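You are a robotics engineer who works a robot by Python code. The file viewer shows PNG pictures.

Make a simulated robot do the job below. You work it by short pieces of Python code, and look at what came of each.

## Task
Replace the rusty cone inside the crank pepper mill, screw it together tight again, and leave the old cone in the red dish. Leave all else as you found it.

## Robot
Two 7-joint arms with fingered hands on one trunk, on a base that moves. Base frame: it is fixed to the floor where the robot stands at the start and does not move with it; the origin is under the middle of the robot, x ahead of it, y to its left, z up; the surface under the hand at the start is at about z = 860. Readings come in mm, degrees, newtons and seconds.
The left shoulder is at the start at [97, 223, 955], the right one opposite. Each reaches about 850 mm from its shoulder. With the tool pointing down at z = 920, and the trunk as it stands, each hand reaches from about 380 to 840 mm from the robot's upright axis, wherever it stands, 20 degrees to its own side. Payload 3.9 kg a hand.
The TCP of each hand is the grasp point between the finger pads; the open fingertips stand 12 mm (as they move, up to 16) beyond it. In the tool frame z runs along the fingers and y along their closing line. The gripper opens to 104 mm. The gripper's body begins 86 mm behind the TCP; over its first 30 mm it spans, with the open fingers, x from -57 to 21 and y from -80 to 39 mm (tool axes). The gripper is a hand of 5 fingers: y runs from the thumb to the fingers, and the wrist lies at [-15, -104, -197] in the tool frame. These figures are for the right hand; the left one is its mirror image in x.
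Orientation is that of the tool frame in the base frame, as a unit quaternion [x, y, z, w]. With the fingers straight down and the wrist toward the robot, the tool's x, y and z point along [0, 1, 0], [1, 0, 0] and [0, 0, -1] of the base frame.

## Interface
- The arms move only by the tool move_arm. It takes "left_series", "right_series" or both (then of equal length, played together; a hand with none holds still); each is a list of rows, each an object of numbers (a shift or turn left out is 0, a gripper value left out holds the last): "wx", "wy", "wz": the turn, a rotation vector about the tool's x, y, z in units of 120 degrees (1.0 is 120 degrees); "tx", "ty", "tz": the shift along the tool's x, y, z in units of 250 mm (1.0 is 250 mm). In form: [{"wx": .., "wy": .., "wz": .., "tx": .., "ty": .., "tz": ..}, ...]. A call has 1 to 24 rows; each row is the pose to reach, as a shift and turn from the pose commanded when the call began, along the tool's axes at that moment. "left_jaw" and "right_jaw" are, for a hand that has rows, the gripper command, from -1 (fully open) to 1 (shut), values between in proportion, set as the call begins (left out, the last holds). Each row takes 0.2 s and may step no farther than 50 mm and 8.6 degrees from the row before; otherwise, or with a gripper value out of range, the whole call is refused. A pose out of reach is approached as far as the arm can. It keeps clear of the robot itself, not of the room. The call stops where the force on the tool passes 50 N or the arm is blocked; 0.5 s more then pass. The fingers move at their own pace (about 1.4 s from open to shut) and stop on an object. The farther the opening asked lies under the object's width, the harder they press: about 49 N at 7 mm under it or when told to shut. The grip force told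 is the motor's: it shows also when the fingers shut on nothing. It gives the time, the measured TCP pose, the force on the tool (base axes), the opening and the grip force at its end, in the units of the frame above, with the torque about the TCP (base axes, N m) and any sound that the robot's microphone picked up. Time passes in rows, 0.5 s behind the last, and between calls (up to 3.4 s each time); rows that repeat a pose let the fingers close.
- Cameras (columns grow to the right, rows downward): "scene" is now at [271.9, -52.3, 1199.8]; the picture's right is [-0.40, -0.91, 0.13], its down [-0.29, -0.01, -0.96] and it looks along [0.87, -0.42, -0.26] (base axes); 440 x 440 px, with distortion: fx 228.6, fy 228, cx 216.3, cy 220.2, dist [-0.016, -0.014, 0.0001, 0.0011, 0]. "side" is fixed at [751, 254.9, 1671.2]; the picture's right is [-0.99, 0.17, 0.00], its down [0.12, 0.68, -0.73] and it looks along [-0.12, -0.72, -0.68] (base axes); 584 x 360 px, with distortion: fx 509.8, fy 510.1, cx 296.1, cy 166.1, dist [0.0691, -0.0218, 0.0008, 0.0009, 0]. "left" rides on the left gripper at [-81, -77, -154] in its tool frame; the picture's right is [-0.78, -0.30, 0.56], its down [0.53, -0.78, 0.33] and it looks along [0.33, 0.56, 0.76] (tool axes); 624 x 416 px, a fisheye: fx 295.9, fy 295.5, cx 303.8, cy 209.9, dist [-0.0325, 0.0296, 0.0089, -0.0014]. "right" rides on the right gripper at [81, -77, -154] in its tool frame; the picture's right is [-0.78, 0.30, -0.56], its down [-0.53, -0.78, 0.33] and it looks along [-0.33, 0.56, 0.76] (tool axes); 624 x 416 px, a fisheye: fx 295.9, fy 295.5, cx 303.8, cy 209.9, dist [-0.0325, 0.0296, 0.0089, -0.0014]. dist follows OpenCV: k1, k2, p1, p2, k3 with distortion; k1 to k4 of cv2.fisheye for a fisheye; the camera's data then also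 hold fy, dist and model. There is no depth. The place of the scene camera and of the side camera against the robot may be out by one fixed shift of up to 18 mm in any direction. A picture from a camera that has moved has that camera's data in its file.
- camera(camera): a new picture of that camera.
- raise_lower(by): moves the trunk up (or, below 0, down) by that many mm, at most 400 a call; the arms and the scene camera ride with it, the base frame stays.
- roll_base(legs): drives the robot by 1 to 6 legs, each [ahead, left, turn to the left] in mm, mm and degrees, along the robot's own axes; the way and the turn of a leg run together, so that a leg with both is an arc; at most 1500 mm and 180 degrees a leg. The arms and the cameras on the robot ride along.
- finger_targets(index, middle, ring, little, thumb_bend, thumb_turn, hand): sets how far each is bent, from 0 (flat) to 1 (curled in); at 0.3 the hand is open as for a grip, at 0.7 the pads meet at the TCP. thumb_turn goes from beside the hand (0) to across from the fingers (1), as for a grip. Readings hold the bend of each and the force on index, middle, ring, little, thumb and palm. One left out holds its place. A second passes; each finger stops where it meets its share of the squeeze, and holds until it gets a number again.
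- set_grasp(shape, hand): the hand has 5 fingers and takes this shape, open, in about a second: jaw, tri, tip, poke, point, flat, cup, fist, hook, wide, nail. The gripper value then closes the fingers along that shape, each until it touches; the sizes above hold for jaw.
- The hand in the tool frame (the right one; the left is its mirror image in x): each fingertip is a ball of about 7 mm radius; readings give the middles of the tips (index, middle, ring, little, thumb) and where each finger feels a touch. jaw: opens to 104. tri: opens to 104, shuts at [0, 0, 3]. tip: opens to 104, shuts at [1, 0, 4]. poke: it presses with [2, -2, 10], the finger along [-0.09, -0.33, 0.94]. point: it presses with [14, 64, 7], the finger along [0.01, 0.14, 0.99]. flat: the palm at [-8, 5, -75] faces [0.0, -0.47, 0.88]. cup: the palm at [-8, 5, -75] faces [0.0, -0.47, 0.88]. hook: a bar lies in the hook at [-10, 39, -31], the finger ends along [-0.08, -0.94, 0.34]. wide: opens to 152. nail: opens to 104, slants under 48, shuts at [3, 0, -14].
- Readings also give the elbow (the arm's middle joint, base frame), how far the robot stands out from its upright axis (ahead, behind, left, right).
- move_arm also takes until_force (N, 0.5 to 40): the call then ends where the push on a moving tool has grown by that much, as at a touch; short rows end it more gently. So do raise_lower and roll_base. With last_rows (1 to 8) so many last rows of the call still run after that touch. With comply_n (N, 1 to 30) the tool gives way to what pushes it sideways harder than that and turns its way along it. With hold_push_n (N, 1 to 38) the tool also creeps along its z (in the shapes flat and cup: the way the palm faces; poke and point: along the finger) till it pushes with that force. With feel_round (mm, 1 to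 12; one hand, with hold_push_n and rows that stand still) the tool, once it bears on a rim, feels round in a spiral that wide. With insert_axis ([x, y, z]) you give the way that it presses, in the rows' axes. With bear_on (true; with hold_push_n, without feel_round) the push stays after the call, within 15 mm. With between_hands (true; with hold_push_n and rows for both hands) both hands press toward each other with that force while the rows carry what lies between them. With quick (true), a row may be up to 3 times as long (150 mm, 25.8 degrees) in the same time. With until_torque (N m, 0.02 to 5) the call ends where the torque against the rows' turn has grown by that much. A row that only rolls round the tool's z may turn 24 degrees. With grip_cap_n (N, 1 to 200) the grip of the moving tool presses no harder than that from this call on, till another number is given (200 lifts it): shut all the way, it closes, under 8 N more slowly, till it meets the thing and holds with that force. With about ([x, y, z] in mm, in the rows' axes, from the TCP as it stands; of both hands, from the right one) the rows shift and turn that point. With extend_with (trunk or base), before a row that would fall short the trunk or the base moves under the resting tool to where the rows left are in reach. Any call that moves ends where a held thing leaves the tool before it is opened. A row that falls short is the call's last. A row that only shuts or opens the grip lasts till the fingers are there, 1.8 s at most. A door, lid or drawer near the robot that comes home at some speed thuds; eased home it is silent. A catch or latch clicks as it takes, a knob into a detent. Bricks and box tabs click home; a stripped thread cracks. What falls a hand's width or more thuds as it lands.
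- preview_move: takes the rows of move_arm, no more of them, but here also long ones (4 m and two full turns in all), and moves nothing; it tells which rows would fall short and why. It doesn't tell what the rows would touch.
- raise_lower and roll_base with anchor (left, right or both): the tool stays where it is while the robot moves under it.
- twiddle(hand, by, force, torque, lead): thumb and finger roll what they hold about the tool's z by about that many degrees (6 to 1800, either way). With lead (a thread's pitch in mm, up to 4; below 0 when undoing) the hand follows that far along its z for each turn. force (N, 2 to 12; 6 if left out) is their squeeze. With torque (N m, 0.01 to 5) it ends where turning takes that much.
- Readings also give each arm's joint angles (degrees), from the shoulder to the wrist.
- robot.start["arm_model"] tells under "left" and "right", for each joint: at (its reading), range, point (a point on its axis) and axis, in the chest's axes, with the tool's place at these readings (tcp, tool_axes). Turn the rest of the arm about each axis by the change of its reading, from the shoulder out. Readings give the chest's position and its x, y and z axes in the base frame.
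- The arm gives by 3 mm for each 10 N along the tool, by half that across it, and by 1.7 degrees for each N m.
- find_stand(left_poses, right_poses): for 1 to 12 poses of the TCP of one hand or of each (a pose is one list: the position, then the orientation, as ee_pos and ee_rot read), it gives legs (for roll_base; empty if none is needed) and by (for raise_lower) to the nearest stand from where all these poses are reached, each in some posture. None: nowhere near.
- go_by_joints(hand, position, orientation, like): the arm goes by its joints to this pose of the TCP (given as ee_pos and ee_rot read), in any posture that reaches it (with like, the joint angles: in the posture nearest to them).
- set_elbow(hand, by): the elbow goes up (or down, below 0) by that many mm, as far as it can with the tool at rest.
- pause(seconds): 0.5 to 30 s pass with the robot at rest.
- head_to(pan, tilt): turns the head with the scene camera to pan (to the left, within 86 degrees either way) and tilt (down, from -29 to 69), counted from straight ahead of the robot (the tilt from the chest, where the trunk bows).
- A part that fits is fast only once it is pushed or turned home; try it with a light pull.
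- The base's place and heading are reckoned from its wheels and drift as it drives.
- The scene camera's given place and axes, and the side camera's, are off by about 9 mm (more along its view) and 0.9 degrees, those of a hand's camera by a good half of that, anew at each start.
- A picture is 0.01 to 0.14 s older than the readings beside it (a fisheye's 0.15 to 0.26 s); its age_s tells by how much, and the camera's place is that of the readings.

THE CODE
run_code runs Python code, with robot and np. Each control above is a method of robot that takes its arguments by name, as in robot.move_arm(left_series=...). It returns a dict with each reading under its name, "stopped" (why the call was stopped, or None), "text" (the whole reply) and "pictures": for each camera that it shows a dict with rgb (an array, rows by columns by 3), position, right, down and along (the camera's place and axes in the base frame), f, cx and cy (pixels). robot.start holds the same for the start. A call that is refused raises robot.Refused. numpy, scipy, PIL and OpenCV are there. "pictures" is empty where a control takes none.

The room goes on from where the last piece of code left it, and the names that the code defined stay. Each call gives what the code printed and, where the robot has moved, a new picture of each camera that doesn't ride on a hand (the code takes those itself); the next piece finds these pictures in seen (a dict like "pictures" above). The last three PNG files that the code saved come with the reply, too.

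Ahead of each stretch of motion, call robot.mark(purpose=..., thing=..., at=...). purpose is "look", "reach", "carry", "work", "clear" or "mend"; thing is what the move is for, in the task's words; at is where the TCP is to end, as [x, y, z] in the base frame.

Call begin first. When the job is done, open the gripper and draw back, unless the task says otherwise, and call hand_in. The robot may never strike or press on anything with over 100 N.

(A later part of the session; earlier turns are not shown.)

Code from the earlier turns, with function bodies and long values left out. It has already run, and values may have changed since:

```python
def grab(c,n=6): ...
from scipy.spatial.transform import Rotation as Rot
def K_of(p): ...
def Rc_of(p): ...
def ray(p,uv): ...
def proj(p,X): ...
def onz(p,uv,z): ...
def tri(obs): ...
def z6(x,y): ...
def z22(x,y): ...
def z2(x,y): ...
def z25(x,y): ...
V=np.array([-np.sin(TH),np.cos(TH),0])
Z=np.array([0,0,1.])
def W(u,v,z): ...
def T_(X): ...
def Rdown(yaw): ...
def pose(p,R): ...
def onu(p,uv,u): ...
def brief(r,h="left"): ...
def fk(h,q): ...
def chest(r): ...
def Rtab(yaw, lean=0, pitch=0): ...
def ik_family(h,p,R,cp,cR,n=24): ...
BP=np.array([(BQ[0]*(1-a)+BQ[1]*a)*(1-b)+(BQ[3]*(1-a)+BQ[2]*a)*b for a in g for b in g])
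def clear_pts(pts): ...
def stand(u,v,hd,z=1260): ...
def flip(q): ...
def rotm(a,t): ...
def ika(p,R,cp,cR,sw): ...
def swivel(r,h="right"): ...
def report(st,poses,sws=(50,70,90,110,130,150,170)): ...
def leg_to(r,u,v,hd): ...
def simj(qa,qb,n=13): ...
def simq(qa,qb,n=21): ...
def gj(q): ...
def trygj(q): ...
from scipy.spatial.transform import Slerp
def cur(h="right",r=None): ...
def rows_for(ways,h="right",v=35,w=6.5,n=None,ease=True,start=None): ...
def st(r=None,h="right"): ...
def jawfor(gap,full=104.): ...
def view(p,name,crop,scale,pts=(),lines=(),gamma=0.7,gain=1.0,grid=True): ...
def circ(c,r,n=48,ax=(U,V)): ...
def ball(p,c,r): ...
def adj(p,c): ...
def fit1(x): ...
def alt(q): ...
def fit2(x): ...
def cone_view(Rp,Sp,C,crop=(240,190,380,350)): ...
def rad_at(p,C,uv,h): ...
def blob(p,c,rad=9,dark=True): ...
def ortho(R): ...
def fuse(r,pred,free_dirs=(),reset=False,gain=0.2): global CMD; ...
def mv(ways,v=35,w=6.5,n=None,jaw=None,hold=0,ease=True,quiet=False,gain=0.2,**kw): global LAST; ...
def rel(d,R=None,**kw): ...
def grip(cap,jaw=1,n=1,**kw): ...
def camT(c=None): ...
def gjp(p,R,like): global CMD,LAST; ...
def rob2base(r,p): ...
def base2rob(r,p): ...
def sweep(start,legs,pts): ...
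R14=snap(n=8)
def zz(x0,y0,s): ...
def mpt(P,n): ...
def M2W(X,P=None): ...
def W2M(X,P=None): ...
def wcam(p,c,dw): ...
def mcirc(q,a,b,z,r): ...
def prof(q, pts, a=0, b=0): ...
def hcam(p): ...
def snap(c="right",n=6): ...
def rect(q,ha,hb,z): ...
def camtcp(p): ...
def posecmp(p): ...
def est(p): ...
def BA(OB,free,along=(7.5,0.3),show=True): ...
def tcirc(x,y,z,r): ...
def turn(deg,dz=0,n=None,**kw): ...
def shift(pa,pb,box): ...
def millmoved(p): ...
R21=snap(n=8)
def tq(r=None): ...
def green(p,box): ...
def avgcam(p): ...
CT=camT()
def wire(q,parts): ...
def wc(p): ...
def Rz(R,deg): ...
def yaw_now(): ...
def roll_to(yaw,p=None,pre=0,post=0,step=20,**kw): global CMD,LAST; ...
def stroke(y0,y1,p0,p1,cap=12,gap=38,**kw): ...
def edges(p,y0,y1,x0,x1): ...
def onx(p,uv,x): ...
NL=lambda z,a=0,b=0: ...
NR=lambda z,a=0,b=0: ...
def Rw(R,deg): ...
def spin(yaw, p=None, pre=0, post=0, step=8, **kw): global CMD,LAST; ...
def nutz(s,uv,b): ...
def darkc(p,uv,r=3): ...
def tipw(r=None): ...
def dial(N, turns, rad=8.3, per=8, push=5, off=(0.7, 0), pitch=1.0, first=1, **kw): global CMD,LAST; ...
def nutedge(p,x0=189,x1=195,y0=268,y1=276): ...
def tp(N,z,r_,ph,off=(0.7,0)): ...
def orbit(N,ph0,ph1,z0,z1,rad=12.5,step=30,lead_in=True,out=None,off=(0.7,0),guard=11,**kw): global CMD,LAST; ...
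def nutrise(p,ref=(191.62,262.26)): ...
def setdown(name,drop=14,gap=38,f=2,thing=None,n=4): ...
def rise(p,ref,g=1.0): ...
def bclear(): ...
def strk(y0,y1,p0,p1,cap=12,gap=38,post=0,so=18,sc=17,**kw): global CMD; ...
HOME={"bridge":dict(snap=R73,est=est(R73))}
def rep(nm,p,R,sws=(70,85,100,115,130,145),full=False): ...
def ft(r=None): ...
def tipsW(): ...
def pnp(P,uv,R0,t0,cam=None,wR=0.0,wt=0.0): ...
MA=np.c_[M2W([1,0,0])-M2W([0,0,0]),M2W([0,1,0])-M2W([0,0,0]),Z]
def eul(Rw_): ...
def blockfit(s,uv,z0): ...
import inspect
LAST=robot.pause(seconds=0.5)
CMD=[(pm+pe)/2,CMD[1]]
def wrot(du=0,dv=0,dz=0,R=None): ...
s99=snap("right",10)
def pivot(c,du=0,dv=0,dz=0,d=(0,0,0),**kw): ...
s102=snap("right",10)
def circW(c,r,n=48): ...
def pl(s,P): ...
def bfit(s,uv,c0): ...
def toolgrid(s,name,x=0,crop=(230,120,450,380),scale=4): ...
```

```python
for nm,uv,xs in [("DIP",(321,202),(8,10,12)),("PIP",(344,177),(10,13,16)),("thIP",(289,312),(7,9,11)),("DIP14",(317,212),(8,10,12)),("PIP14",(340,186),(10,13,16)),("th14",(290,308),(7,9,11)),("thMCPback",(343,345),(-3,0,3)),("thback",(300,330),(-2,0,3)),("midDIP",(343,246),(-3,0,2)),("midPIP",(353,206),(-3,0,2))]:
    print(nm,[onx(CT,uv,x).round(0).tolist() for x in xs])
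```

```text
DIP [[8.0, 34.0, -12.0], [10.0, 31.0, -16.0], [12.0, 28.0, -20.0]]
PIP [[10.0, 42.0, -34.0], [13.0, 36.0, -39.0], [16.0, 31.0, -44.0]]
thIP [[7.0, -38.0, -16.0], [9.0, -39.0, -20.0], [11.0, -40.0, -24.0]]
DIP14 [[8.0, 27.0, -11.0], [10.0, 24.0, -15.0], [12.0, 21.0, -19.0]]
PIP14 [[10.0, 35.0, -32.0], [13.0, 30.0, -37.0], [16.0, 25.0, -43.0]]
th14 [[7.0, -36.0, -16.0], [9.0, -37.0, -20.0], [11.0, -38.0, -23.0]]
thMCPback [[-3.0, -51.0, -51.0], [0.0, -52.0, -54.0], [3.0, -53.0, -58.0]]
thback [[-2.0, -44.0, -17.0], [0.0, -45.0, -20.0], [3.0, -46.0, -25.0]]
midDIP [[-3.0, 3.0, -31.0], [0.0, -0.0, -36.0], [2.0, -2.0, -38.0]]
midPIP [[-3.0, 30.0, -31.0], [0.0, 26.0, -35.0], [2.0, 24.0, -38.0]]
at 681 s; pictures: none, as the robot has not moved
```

```python
cp,cR=chest(LAST)
RC=Rtab(-86.5,40)
R0_=CMD[1]; sl=Slerp([0,1],Rot.from_matrix([R0_,RC]))
pa=CMD[0]+Z*45+V*15; pb=M2W([-62,4,1030])
for t in (0,.25,.5,.75,1): rep("t%.2f"%t,pa+(pb-pa)*t+Z*60*np.sin(np.pi*t),sl(t).as_matrix(),full=True)
for z in (1000,952,1030,1105): rep("cone z%d"%z,M2W([0,0,z]),RC,full=True)
for yaw in (-86,-70,-55):
    rep("old y%d"%yaw,W(310,-110,870.5),Rtab(yaw,40),full=True); rep("new y%d"%yaw,W(246,-44,870.5),Rtab(yaw,40),full=True)
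print(robot.preview_move(right_series=rows_for([(pa,None),((pa+pb)/2+Z*60,sl(.5).as_matrix()),(pb,RC)],start=tuple(CMD),v=40,w=8))["text"])
```

```text
t0.00          440  | 174/ 27(j6) | 156/ 24(j6) | 152/ 22(j6) | 157/ 23(j6) | 175/ 25(j6) | 206/ 29(j6) [ 45.  37. -61.  99.  -7. -92.  20.]
t0.25          418  | 183/ 27(j3) | 162/ 26(j6) | 154/ 22(j6) | 154/ 21(j6) | 163/ 21(j6) | 185/ 24(j6) [ 48.  45. -53. 104.   2. -94.  41.]
t0.50          414  | 180/ 23(j3) | 162/ 31(j6) | 151/ 26(j6) | 148/ 23(j6) | 153/ 21(j6) | 167/ 22(j6) [ 47.  52. -44. 105.  11. -92.  65.]
t0.75          421  | 127/ 18(j3) | 127/ 40(j6) | 127/ 34(j6) | 126/ 30(j6) | 127/ 27(j6) | 127/ 26(j6) [ 39.  58. -34. 104.  16. -85.  90.]
t1.00          438  |  68/ 18(j3) |  68/ 32(j7) |  68/ 44(j7) |  68/ 41(j6) |  68/ 38(j6) |  68/ 36(j6) [ 27.  59. -23.  99.  19. -74. 116.]
cone z1000     499  |  75/ 23(j7) |  68/ 33(j7) |  66/ 44(j7) |  70/ 48(j6) |  77/ 45(j6) |  88/ 44(j6) [ 41.  53. -37.  83.  17. -67. 117.]
cone z952      513  |  63/ 19(j7) |  62/ 30(j7) |  64/ 41(j7) |  69/ 52(j7) |  79/ 52(j6) |  92/ 51(j6) [ 37.  50. -37.  78.  12. -61. 120.]
cone z1030     492  |  91/ 25(j7) |  81/ 35(j7) |  75/ 45(j7) |  73/ 45(j6) |  77/ 42(j6) |  86/ 40(j6) [ 44.  54. -38.  85.  19. -70. 116.]
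cone z1105     483  | 141/ 19(j3) | 133/ 40(j7) | 120/ 43(j6) | 107/ 38(j6) | 100/ 34(j6) | 101/ 31(j6) [ 54.  57. -41.  88.  26. -77. 112.]
old y-86       387  | 155/ -5(j7) | 159/  7(j7) | 166/ 20(j7) | 172/ 32(j4) | 172/ 32(j4) | 172/ 32(j4) [  2.  49. -29. 112.  -9. -75. 138.]
new y-86       331  | 187/  0(j7) | 199/ -2(j7) | 214/ 11(j7) | 231/ 19(j4) | 232/ 19(j4) | 232/ 19(j4) [ -3.  51. -39. 124. -18. -87. 147.]
old y-70       388  | 136/  6(j7) | 136/ 21(j7) | 136/ 32(j4) | 136/ 32(j4) | 136/ 32(j4) | 136/ 32(j4) [ -9.  49. -14. 111.  -3. -55. 120.]
new y-70       328  | 199/  0(j7) | 199/ 14(j7) | 199/ 19(j4) | 199/ 19(j4) | 199/ 19(j4) | 199/ 19(j4) [-19.  48. -19. 125. -16. -64. 129.]
old y-55       404  | 102/ 16(j7) | 102/ 36(j4) | 102/ 36(j4) | 102/ 36(j4) | 102/ 36(j4) | 102/ 36(j4) [-14.  48.  -5. 108.  14. -40.  94.]
new y-55       339  | 166/ 13(j7) | 166/ 21(j4) | 166/ 21(j4) | 166/ 21(j4) | 166/ 21(j4) | 166/ 21(j4) [-27.  44.  -4. 122.  -1. -45. 104.]
every row is in reach
right fingertips at the last pose, as now bent (base frame): [[748.0, -292.0, 1031.0], [735.0, -287.0, 1020.0], [721.0, -283.0, 1012.0], [700.0, -276.0, 1014.0], [775.0, -199.0, 1027.0]]
at 681 s; pictures: scene, side
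```

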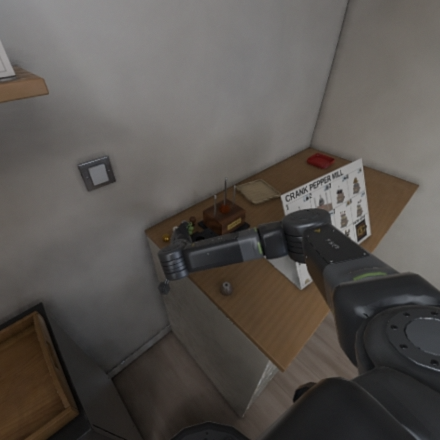

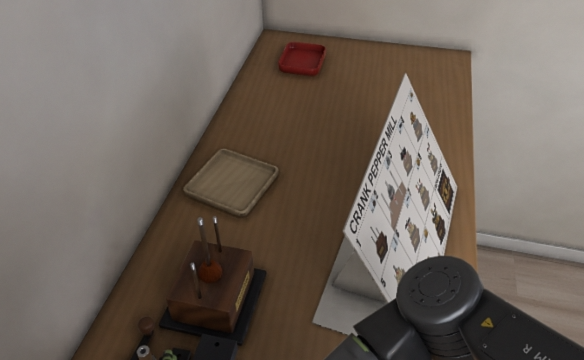

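```python
def handpts(g=48,shape="tip"):
    y=g/2+7; P=[]
    def seg(a,b,r,n=6):
        for t in np.linspace(0,1,n): P.append([*(np.array(a)*(1-t)+np.array(b)*t),r])
    xs=[0] if shape=="tip" else ([8,-9] if shape=="tri" else [6,-11,-27,-43])
    for i,x in enumerate(xs):
        dz=[0,0,-4,-18][i]
        seg((x,y,4+dz),(x+2,y*0.85+10,-14+dz),7.5,4); seg((x+2,y*0.85+10,-14+dz),(x+4,y*0.6+22,-37+dz*.6),8,4); seg((x+4,y*0.6+22,-37+dz*.6),(x+6,28,-72),9,4)
    for i,x in enumerate([-9,-26,-42]):
        if i+1>=len(xs):
            seg((x,26,-36-4*i),(x,0,-36-6*i),8,4); seg((x,26,-36-4*i),(x,28,-72),9,4); seg((x,0,-36-6*i),(x,-5,-50-6*i),7.5,3)
    seg((0,-y,3),(0,-y*0.8-16,-20),8.5,5); seg((0,-y*0.8-16,-20),(2,-y*0.4-28,-54),11,5); seg((2,-y*0.4-28,-54),(0,-35,-90),17,4)
    for x in (-44,-17,10):
        seg((x,24,-78),(x,-40,-115),14,6); seg((x,20,-95),(x,-30,-125),14,5)
    seg((-15,-45,-130),(-15,-104,-197),38,6); seg((30,-85,-165),(81,-77,-154),20,3)
    return np.array(P)
def segd(X,a,b):
    d=b-a; t=np.clip((X-a)@d/(d@d),0,1); return np.linalg.norm(X-(a+t[:,None]*d),axis=1)
def hclear(p,R,g=48,shape="tip",extra=()):
    H=handpts(g,shape); X=p+H[:,:3]@R.T; r=H[:,3]; o={}
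    o["board"]=(np.linalg.norm(T_(X)[:,None]-BP[None],axis=2).min(1)-r).min()
    for nm,b,z,rr in (("studL",47.8,1030,3),("studR",-47.8,1030,3),("shaft",0,1080,4)):
        o[nm]=(segd(X,M2W([0,b,941]),M2W([0,b,z]))-r-rr).min()
    o["zmin"]=(X[:,2]-r).min()
    for nm,a,b,rr in extra: o[nm]=(segd(X,a,b)-r-rr).min()
    return {k:int(round(v)) for k,v in o.items()}
print(BP.min(0),BP.max(0),len(BP))
pa=CMD[0]+Z*50+V*15; pm_=W(395,-110,1060); pb=M2W([-32,2,1005])
for p_,t,g,sh in [(pa,0,82,"jaw"),((pa+pm_)/2,.25,60,"jaw"),(pm_,.55,48,"jaw"),(pm_,.55,104,"tip"),(W(408,-175,1055),.8,48,"tip"),(M2W([-42,22,1035]),.95,48,"tip"),(pb,1,48,"tip"),(M2W([-12,0,975]),1,48,"tip"),(M2W([-2.4,0,952]),1,48,"tip"),(M2W([-2.4,0,952]),1,38,"tip"),(M2W([-2.4,0,1105]),1,38,"tip")]:
    print(T_(p_),t,hclear(p_,sl(t).as_matrix(),g,sh))
```

```text
[  40. -635.  876.] [ 239. -208. 1135.] 625
[411.8 -54.2 971.7] 0 {'board': 239, 'studL': 113, 'studR': 208, 'shaft': 160, 'zmin': 957}
[ 403.4  -82.1 1015.8] 0.25 {'board': 200, 'studL': 75, 'studR': 167, 'shaft': 117, 'zmin': 995}
[ 395. -110. 1060.] 0.55 {'board': 136, 'studL': 72, 'studR': 148, 'shaft': 100, 'zmin': 1038}
[ 395. -110. 1060.] 0.55 {'board': 136, 'studL': 56, 'studR': 135, 'shaft': 80, 'zmin': 1028}
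[ 408. -175. 1055.] 0.8 {'board': 78, 'studL': 42, 'studR': 86, 'shaft': 43, 'zmin': 1037}
[ 419.5 -216.7 1035. ] 0.95 {'board': 57, 'studL': 32, 'studR': 43, 'shaft': 26, 'zmin': 1022}
[ 429.7 -236.6 1005. ] 1 {'board': 49, 'studL': 23, 'studR': 23, 'shaft': 29, 'zmin': 994}
[ 449.7 -238.3  975. ] 1 {'board': 66, 'studL': 9, 'studR': 8, 'shaft': 20, 'zmin': 964}
[ 459.3 -238.2  952. ] 1 {'board': 79, 'studL': 4, 'studR': 3, 'shaft': 19, 'zmin': 941}
[ 459.3 -238.2  952. ] 1 {'board': 79, 'studL': 7, 'studR': 6, 'shaft': 14, 'zmin': 941}
[ 459.3 -238.2 1105. ] 1 {'board': 97, 'studL': 64, 'studR': 65, 'shaft': 22, 'zmin': 1094}
at 681 s; pictures: none, as the robot has not moved
```

```python
robot.mark(purpose="reach",thing="rusty cone",at=M2W([-2.4,0,952]).tolist())
r=mv([(CMD[0]+Z*28+V*6,None),(pa,sl(.05).as_matrix()),((pa+pm_)/2,sl(.28).as_matrix()),(pm_,sl(.6).as_matrix())],v=35,w=7.5,gain=0.3)
LAST=robot.set_grasp(shape="tip",hand="right"); 
r=mv([(W(408,-175,1055),sl(.82).as_matrix()),(M2W([-42,22,1035]),sl(.96).as_matrix())],v=30,w=7,jaw=jawfor(48),gain=0.3)
print(bclear())
```

```text
t 683.6 stop: None | tcp [ 396.6 -109.4 1059.5] F [-0.1  0.1  0.2] M [0.01, 0.0, 0.0] gap 79.1 grip 0.0 ff [0.1, 0.0, 0.1, 0.0, 0.0, 0.1]
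   q [56.8, 55.7, -59.0, 110.8, 16.8, -96.4, 87.2] sw 106 board 163 elbow [  38.3 -182.9 1168.8] chestz 1269.2
   >> right joints allow a turn about the tool's z of: [30.0, -250.0]
t 687.1 stop: None | tcp [ 419.8 -217.4 1034.7] F [-0.3 -0.5 -0.2] M [0.02, -0.02, -0.01] gap 47.2 grip 0.0 ff [0.1, 0.1, 0.0, 0.0, 0.1, 0.0]
   q [43.4, 63.2, -45.0, 98.0, 21.6, -74.2, 121.1] sw 105 board 97 elbow [ -13.8 -204.1 1166.5] chestz 1270.0
   >> right joints allow a turn about the tool's z of: [110.0, -360.0]
97.4794769762298
at 687 s; pictures: scene, side
```

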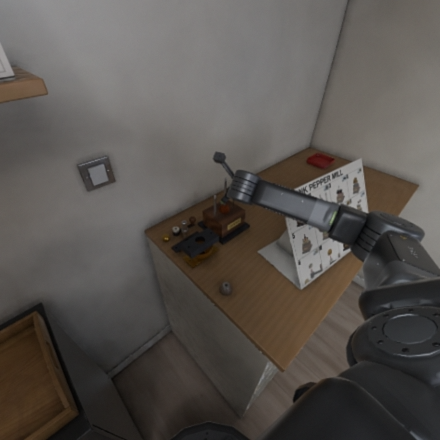

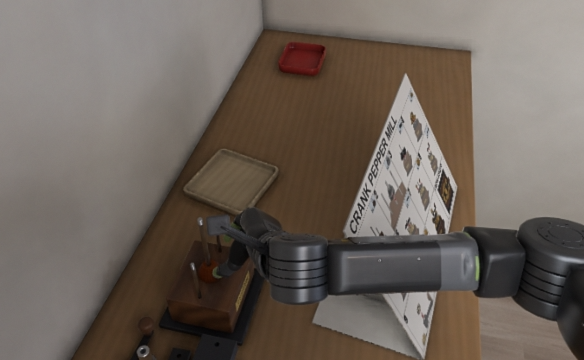

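```python
LAST=robot.set_elbow(hand="right",by=55); st()
r=mv([(pb,RC),(M2W([-16,1,978]),RC)],v=25,gain=0.3); print(bclear(),ft())
s105=snap("right",8); q=wc(s105)
view(s105,"a.png",(200,140,400,360),5,gamma=0.6,lines=[mcirc(q,-0.3,-0.6,941,19.7),mcirc(q,-0.3,-0.6,951,19.7),mcirc(q,-0.3,-0.6,968,10.5),mcirc(q,-0.3,47.2,941,3),mcirc(q,-0.3,-48.4,941,3)])
print(W2M(est(s105)[0]),W2M(CMD[0]),LAST["right_fingertips"])
```

```text
t 688.5 stop: None | tcp [ 419.5 -217.1 1034.3] F [-0.4  0.4 -0.5] M [0.0, -0.01, -0.01] gap 47.2 grip 0.1 ff [0.0, 0.1, 0.1, 0.1, 0.0, 0.0]
   q [65.9, 68.5, -76.2, 98.0, 27.0, -69.2, 132.5] sw 90 board 98 elbow [  -8.5 -213.6 1219.4] chestz 1272.6
t 689.8 stop: None | tcp [ 445.  -235.2  978.4] F [-0.6 -0.2  0.4] M [0.02, -0.03, 0.03] gap 47.2 grip 0.0 ff [0.0, 0.0, 0.0, 0.1, 0.0, 0.0]
   q [60.1, 63.3, -75.8, 86.5, 23.4, -60.0, 138.6] sw 89 board 69 elbow [   9.6 -205.4 1193.4] chestz 1272.4
   >> right joints allow a turn about the tool's z of: [110.0, -70.0]
69.15697823532554 ([-0.6, -0.2, 0.4], [0.03, -0.02, 0.03])
[-17.6   3.6 978.7] [-16.2   1.7 978.1] [[0.3, 30.5, 4.2], [-9.2, -4.2, -47.4], [-24.9, -7.3, -56.3], [-36.7, -8.8, -62.1], [0.6, -32.0, 2.6]]
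at 690 s; pictures: scene, side, a.png
```

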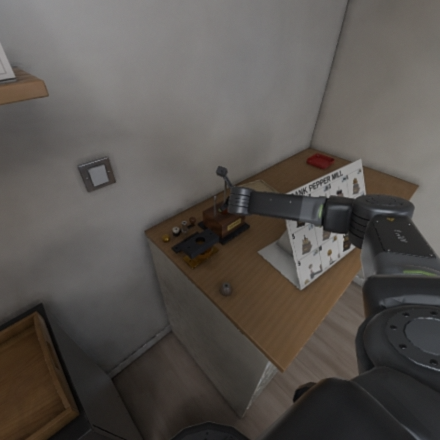

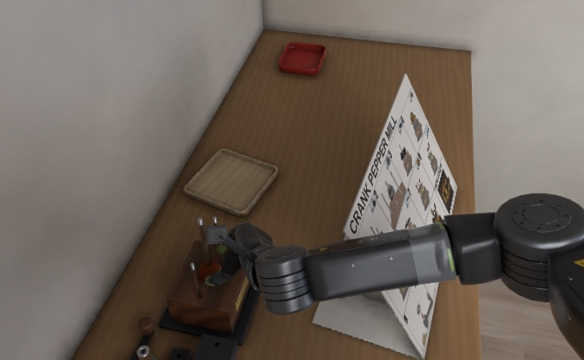

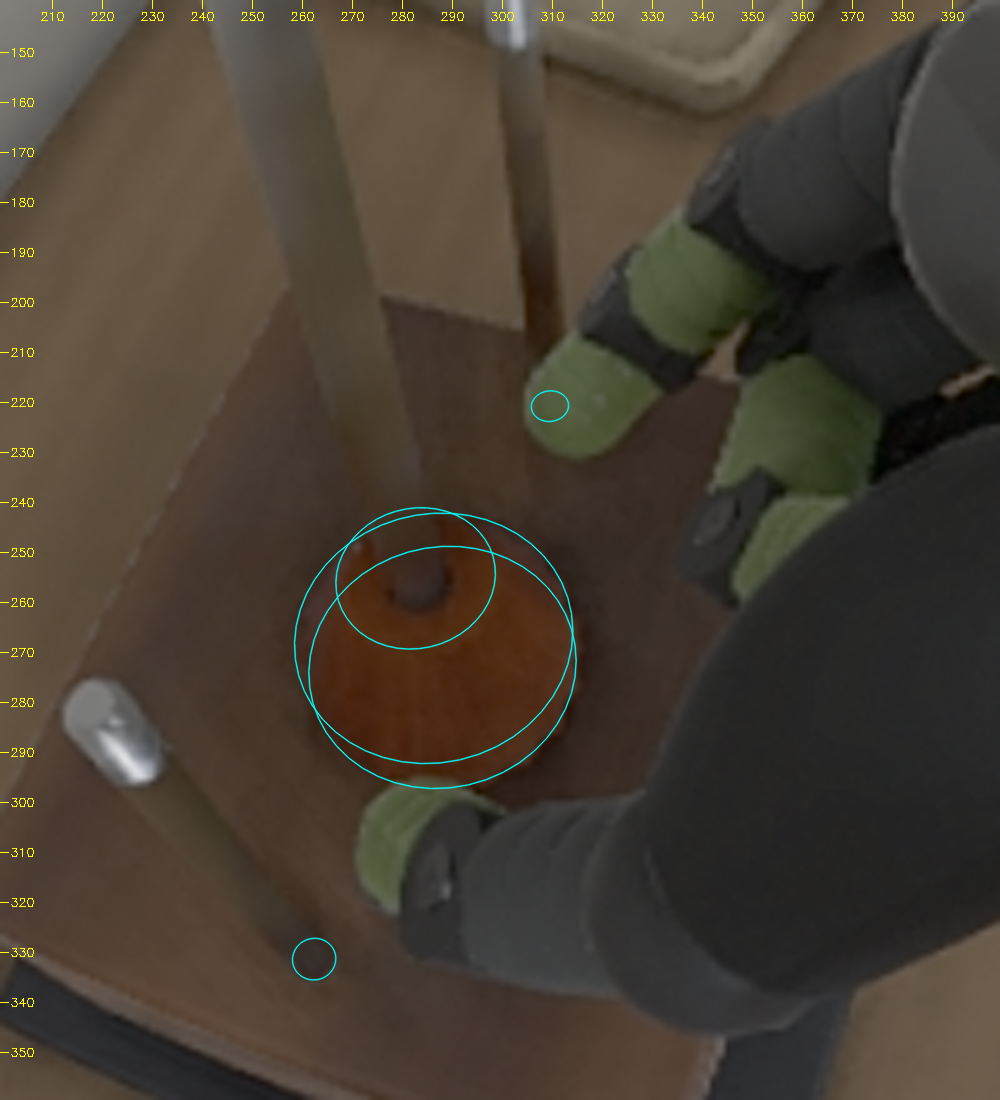

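```python
CMD=[est(s105)[0],CMD[1]]
r=mv([(M2W([-5,-1.3,961]),None),(M2W([-2.55,-1.3,951.6]),None)],n=7,ease=False,until_force=1.8,gain=0); print(bclear(),ft())
s106=snap("right",8); q=wc(s106)
def conelines(q,a=-0.3,b=-0.6,z=941): return [mcirc(q,a,b,z,19.7),mcirc(q,a,b,z+10,19.7),mcirc(q,a,b,z+27,10.5)]
view(s106,"a.png",(220,160,380,350),5.5,gamma=0.55,lines=conelines(q)); view(s106,"b.png",(220,160,380,350),5.5,gamma=0.5)
print(W2M(est(s106)[0]),W2M(CMD[0]),tipsW()[[0,4]])
```

```text
t 692.0 stop: stopped in row 7 (right hand): the force on the tool changed by as much as was asked; the commanded pose now lies on the row's line, as far along as the tool got | tcp [ 459.9 -239.7  952.3] F [-0.3  0.6  1.5] M [0.06, 0.0, -0.03] gap 46.9 grip 0.1 ff [0.9, 0.1, 0.0, 0.0, 1.3, 0.1]
   q [58.6, 58.9, -75.7, 78.8, 21.8, -56.2, 138.6] sw 89 board 63 elbow [  28.3 -191.3 1181.8] chestz 1272.4
   >> right_touch: [[3.8, 43.7, -8.6], -, -, -, [-5.0, -34.6, 12.5]]
   >> right joints allow a turn about the tool's z of: [100.0, -60.0]
   >> stopped in row 7 (right hand): the force on the tool changed by as much as was asked; the commanded pose now lies on the row's line, as far along as the tool got
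62.699227590433125 ([-0.3, 0.6, 1.5], [0.06, 0.02, -0.03])
[ -1.6  -1.6 951.7] [ -1.8  -1.5 952.3] [[  2.5 -31.7 948.9]
 [ -1.5  30.5 950.2]]
at 692 s; pictures: scene, side, a.png, b.png
```

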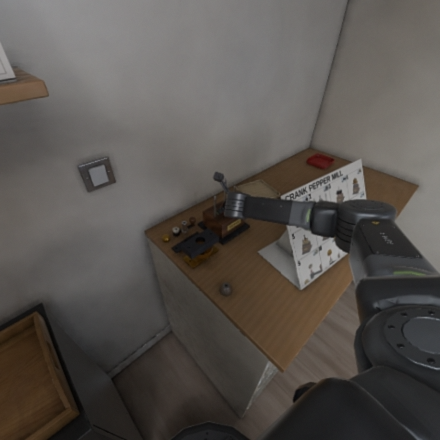

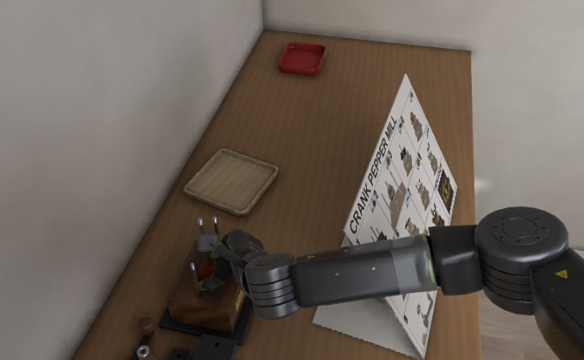

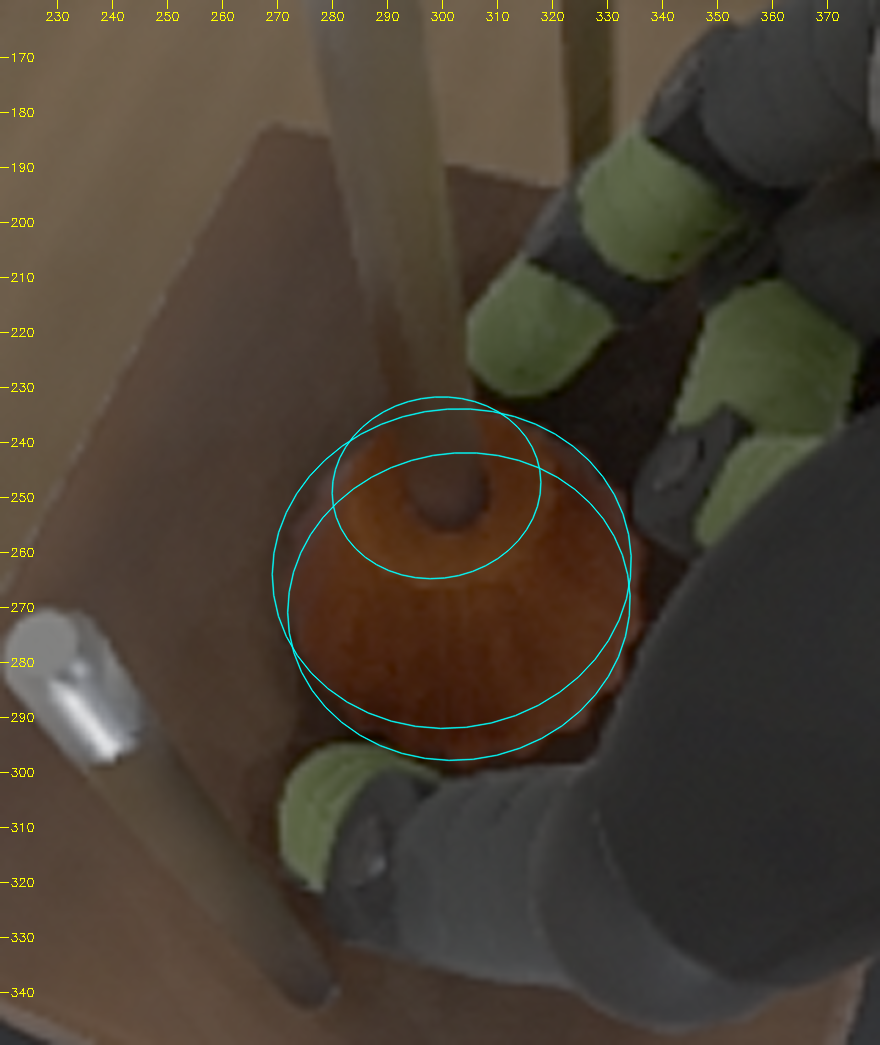

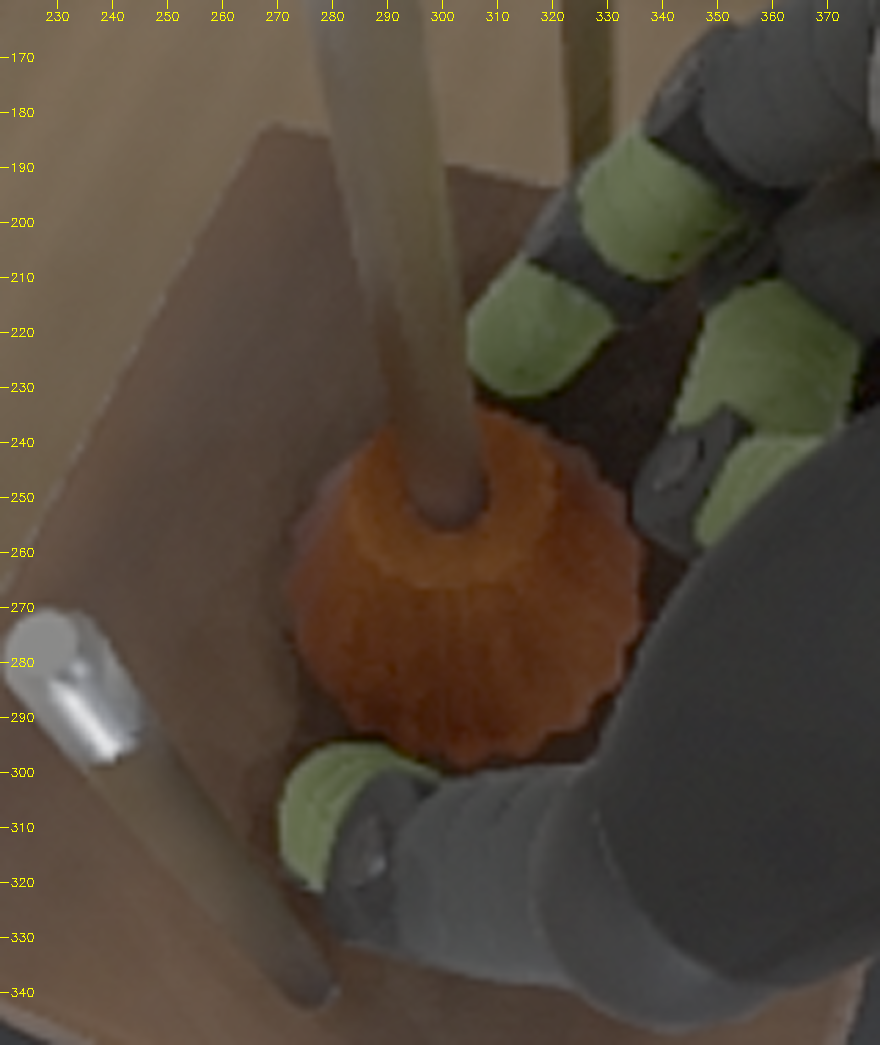

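```python
c=W2M(onz(q,(301,249.0),968)); c2=W2M(onz(q,(304.2,264.7),951)); print(c,c2)
e=W2M(est(s106)[0]); mid=W2M(est(s106)[0]+est(s106)[1]@np.array([0.4,-0.8,3.5])); print(e,mid)
d=(c+c2)/2-mid; d[2]=0.2; print(d)
r=rel(MA@d,n=2,ease=False)
robot.mark(purpose="reach",thing="rusty cone",at=CMD[0].tolist())
r=grip(14,n=4); print(ft(),LAST["right_touch"]); print(tipsW()[[0,4]])
s107=snap("right",8); view(s107,"b.png",(220,160,380,350),5.5,gamma=0.5)
```

```text
[ -1.8  -0.2 968. ] [ -2.7   0.9 951. ]
[ -1.6  -1.6 951.7] [  0.9  -0.7 949.3]
[-3.1  1.1  0.2]
t 692.9 stop: None | tcp [ 457.4 -239.8  951.6] F [-0.  -0.7 -0.3] M [0.01, 0.02, 0.0] gap 48.9 grip 0.1 ff [0.0, 0.0, 0.0, 0.0, 0.6, 0.0]
   q [58.3, 59.6, -75.6, 79.9, 21.6, -56.5, 139.0] sw 89 board 63 elbow [  23.1 -195.5 1181. ] chestz 1272.4
   >> right_touch: [-, -, -, -, [-6.1, -35.4, 11.7]]
   >> right joints allow a turn about the tool's z of: [100.0, -60.0]
t 694.6 stop: None | tcp [ 457.5 -239.6  951.3] F [ 0.4 -0.7  1. ] M [0.01, -0.01, 0.0] gap 35.1 grip 6.3 ff [6.2, 0.0, 0.0, 0.0, 5.9, 0.0]
   q [58.3, 59.6, -75.6, 79.9, 21.6, -56.5, 139.0] sw 89 board 63 elbow [  23.1 -195.5 1181. ] chestz 1272.4
   >> right_touch: [[-0.2, 19.0, 4.7], -, -, -, [1.8, -19.5, 5.4]]
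   >> right joints allow a turn about the tool's z of: [100.0, -60.0]
   tips [-0.5, 23.8, 5.0] [0.4, -25.8, 2.6]
([0.4, -0.7, 1.0], [0.01, -0.01, 0.0]) [[-0.2, 19.0, 4.7], None, None, None, [1.8, -19.5, 5.4]]
[[ -0.2 -25.  947.1]
 [ -3.6  24.5 949.6]]
at 695 s; pictures: scene, side, b.png
```

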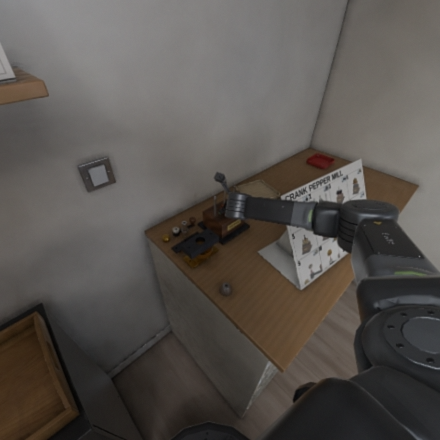

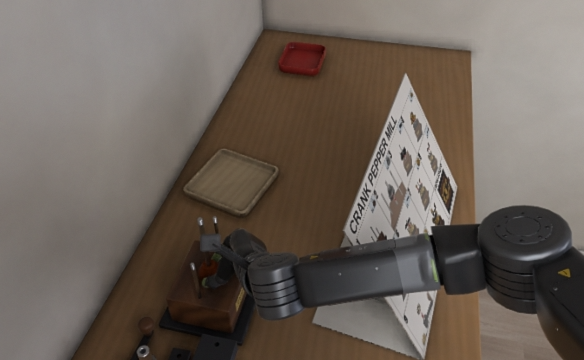

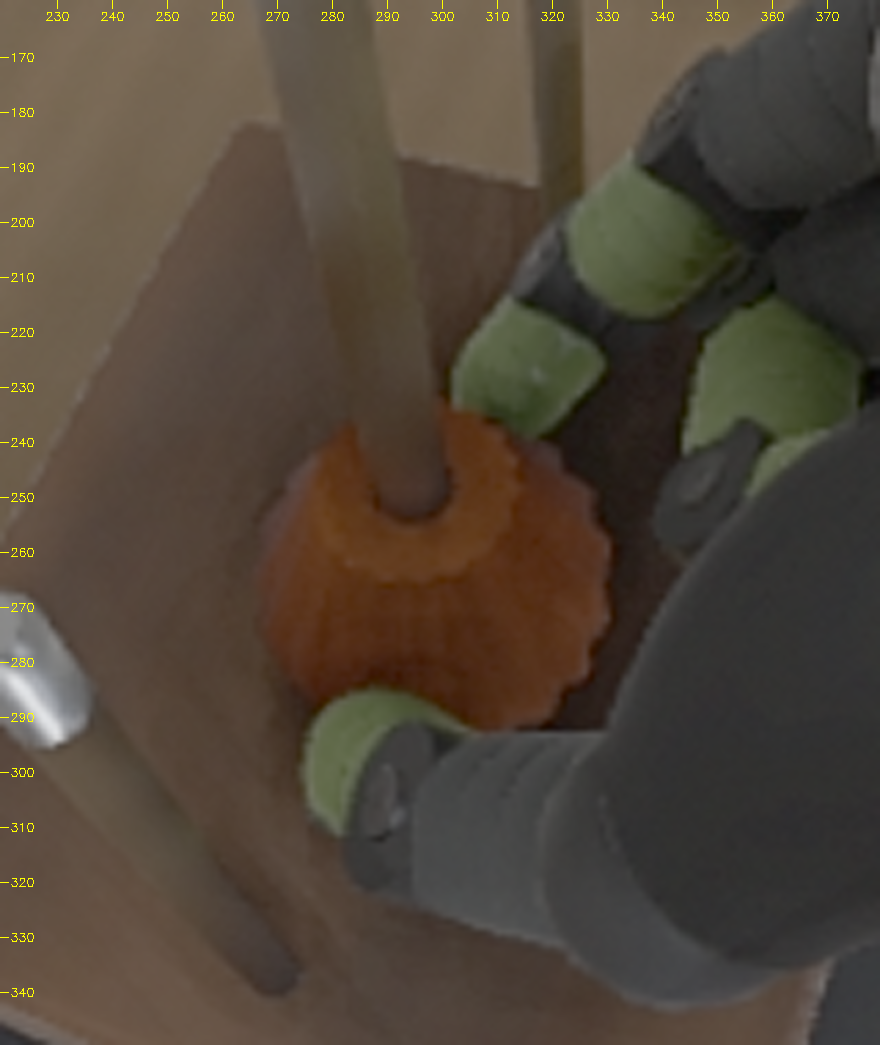

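```python
q=wc(s107); c=W2M(onz(q,(294.7,247.3),968)); c2=W2M(onz(q,(298.5,262.5),951)); print(c,c2)
p_,R_=est(s107); print([W2M(p_+R_@t) for t in s107["tips"][[0,4]]], W2M(p_))
# for comparison: the new cone as carried earlier
for s_ in (R14,):
    for uv,z in (((320,257),-15),):
        d=ray(CT,uv); o=np.array(CT["position"]); print(o+d*(z-o[2])/d[2], s_["tips"][[0,4]])
```

```text
[ -0.5  -0.  968. ] [ -1.3   0.7 951. ]
[array([ -0. , -25.1, 947.6]), array([ -3.5,  24.4, 950.1])] [ -4.1  -1.5 951.7]
[ -1.1  -0.9 -15. ] [[  0.   20.2   4.3]
 [ -0.1 -27.1   2.4]]
at 695 s; pictures: none, as the robot has not moved
```

```python
HOME["cone"]=s107
robot.mark(purpose="carry",thing="rusty cone",at=(CMD[0]+Z*152).tolist())
p0=CMD[0].copy()
r=mv([(p0+Z*0.3,None),(p0+Z*22,None)],n=6,ease=True,gain=0,until_force=3.5); print(ft(),LAST["right_fingertips"][0],LAST["right_fingertips"][4])
s108=snap("right",6); view(s108,"b.png",(220,160,380,350),5,gamma=0.5)
```

```text
t 696.5 stop: stopped in row 6 (right hand): the held thing left the tool; the commanded pose is now the measured one | tcp [ 458.7 -241.   974.1] F [0.3 0.2 0.9] M [0.0, -0.04, -0.02] gap 9.9 grip 0.1 ff [0.2, 0.1, 0.0, 0.0, 0.7, 0.0]
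   q [59.8, 60.9, -74.4, 82.2, 23.5, -58.6, 136.7] sw 90 board 64 elbow [  17.7 -198.4 1191.3] chestz 1272.4
   >> right_touch: [-, -, -, -, [-4.8, -10.9, 8.9]]
   >> right joints allow a turn about the tool's z of: [110.0, -70.0]
   >> stopped in row 6 (right hand): the held thing left the tool; the commanded pose is now the measured one
([0.3, 0.2, 0.9], [0.02, -0.04, -0.02]) [-0.1, 12.8, 3.8] [-0.2, -14.1, 2.6]
at 697 s; pictures: scene, side, b.png
```

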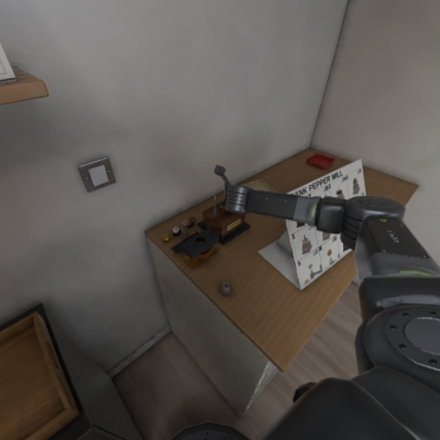

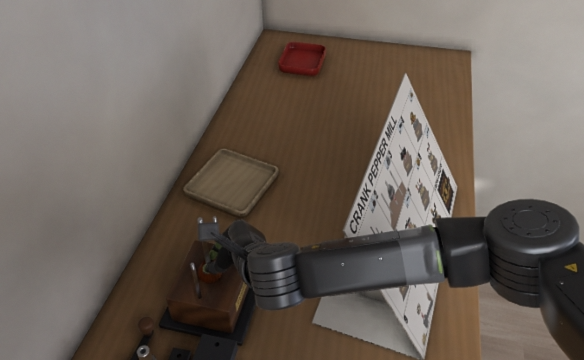

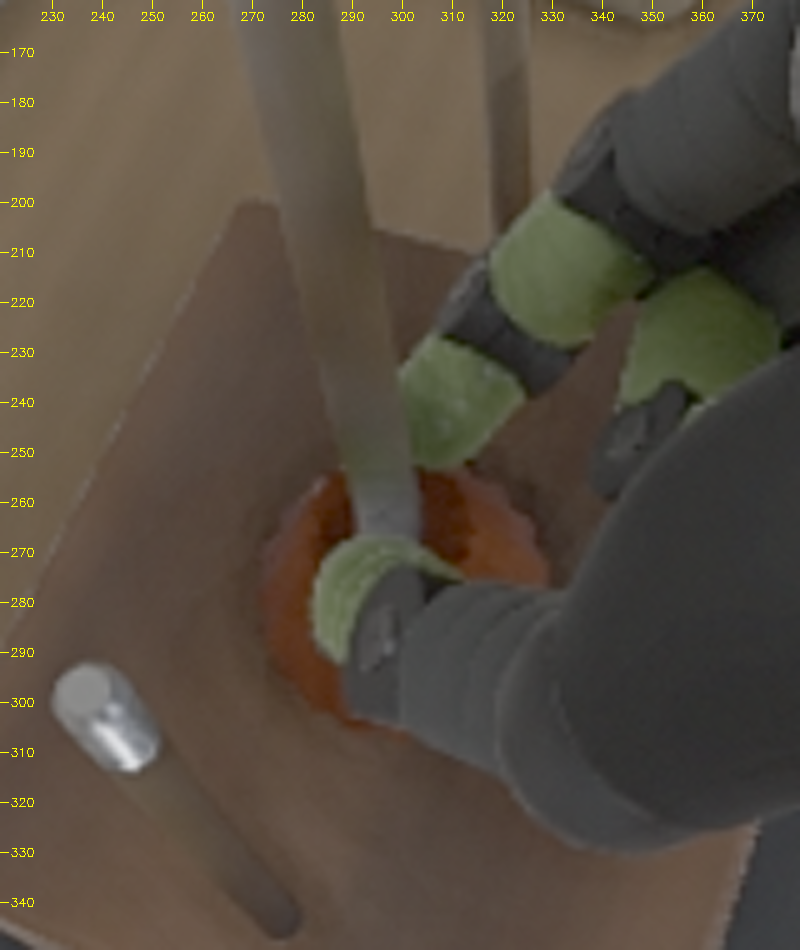

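```python
for i,s_ in enumerate((s99,s102)):
    q=wc(s_); c=proj(q,M2W([0,0,953])); x,y=int(c[0]),int(c[1])
    view(s_,"ab"[i]+".png",(x-40,y-38,x+40,y+38),12,gamma=0.5,gain=1.5)
q=wc(s99); c=proj(q,M2W([0,0,953])); x,y=int(c[0]),int(c[1])
view(s99,"c.png",(x-40,y-38,x+40,y+38),12,gamma=0.5,gain=1.5,lines=conelines(q))
```

```text
at 697 s; pictures: a.png, b.png, c.png
```

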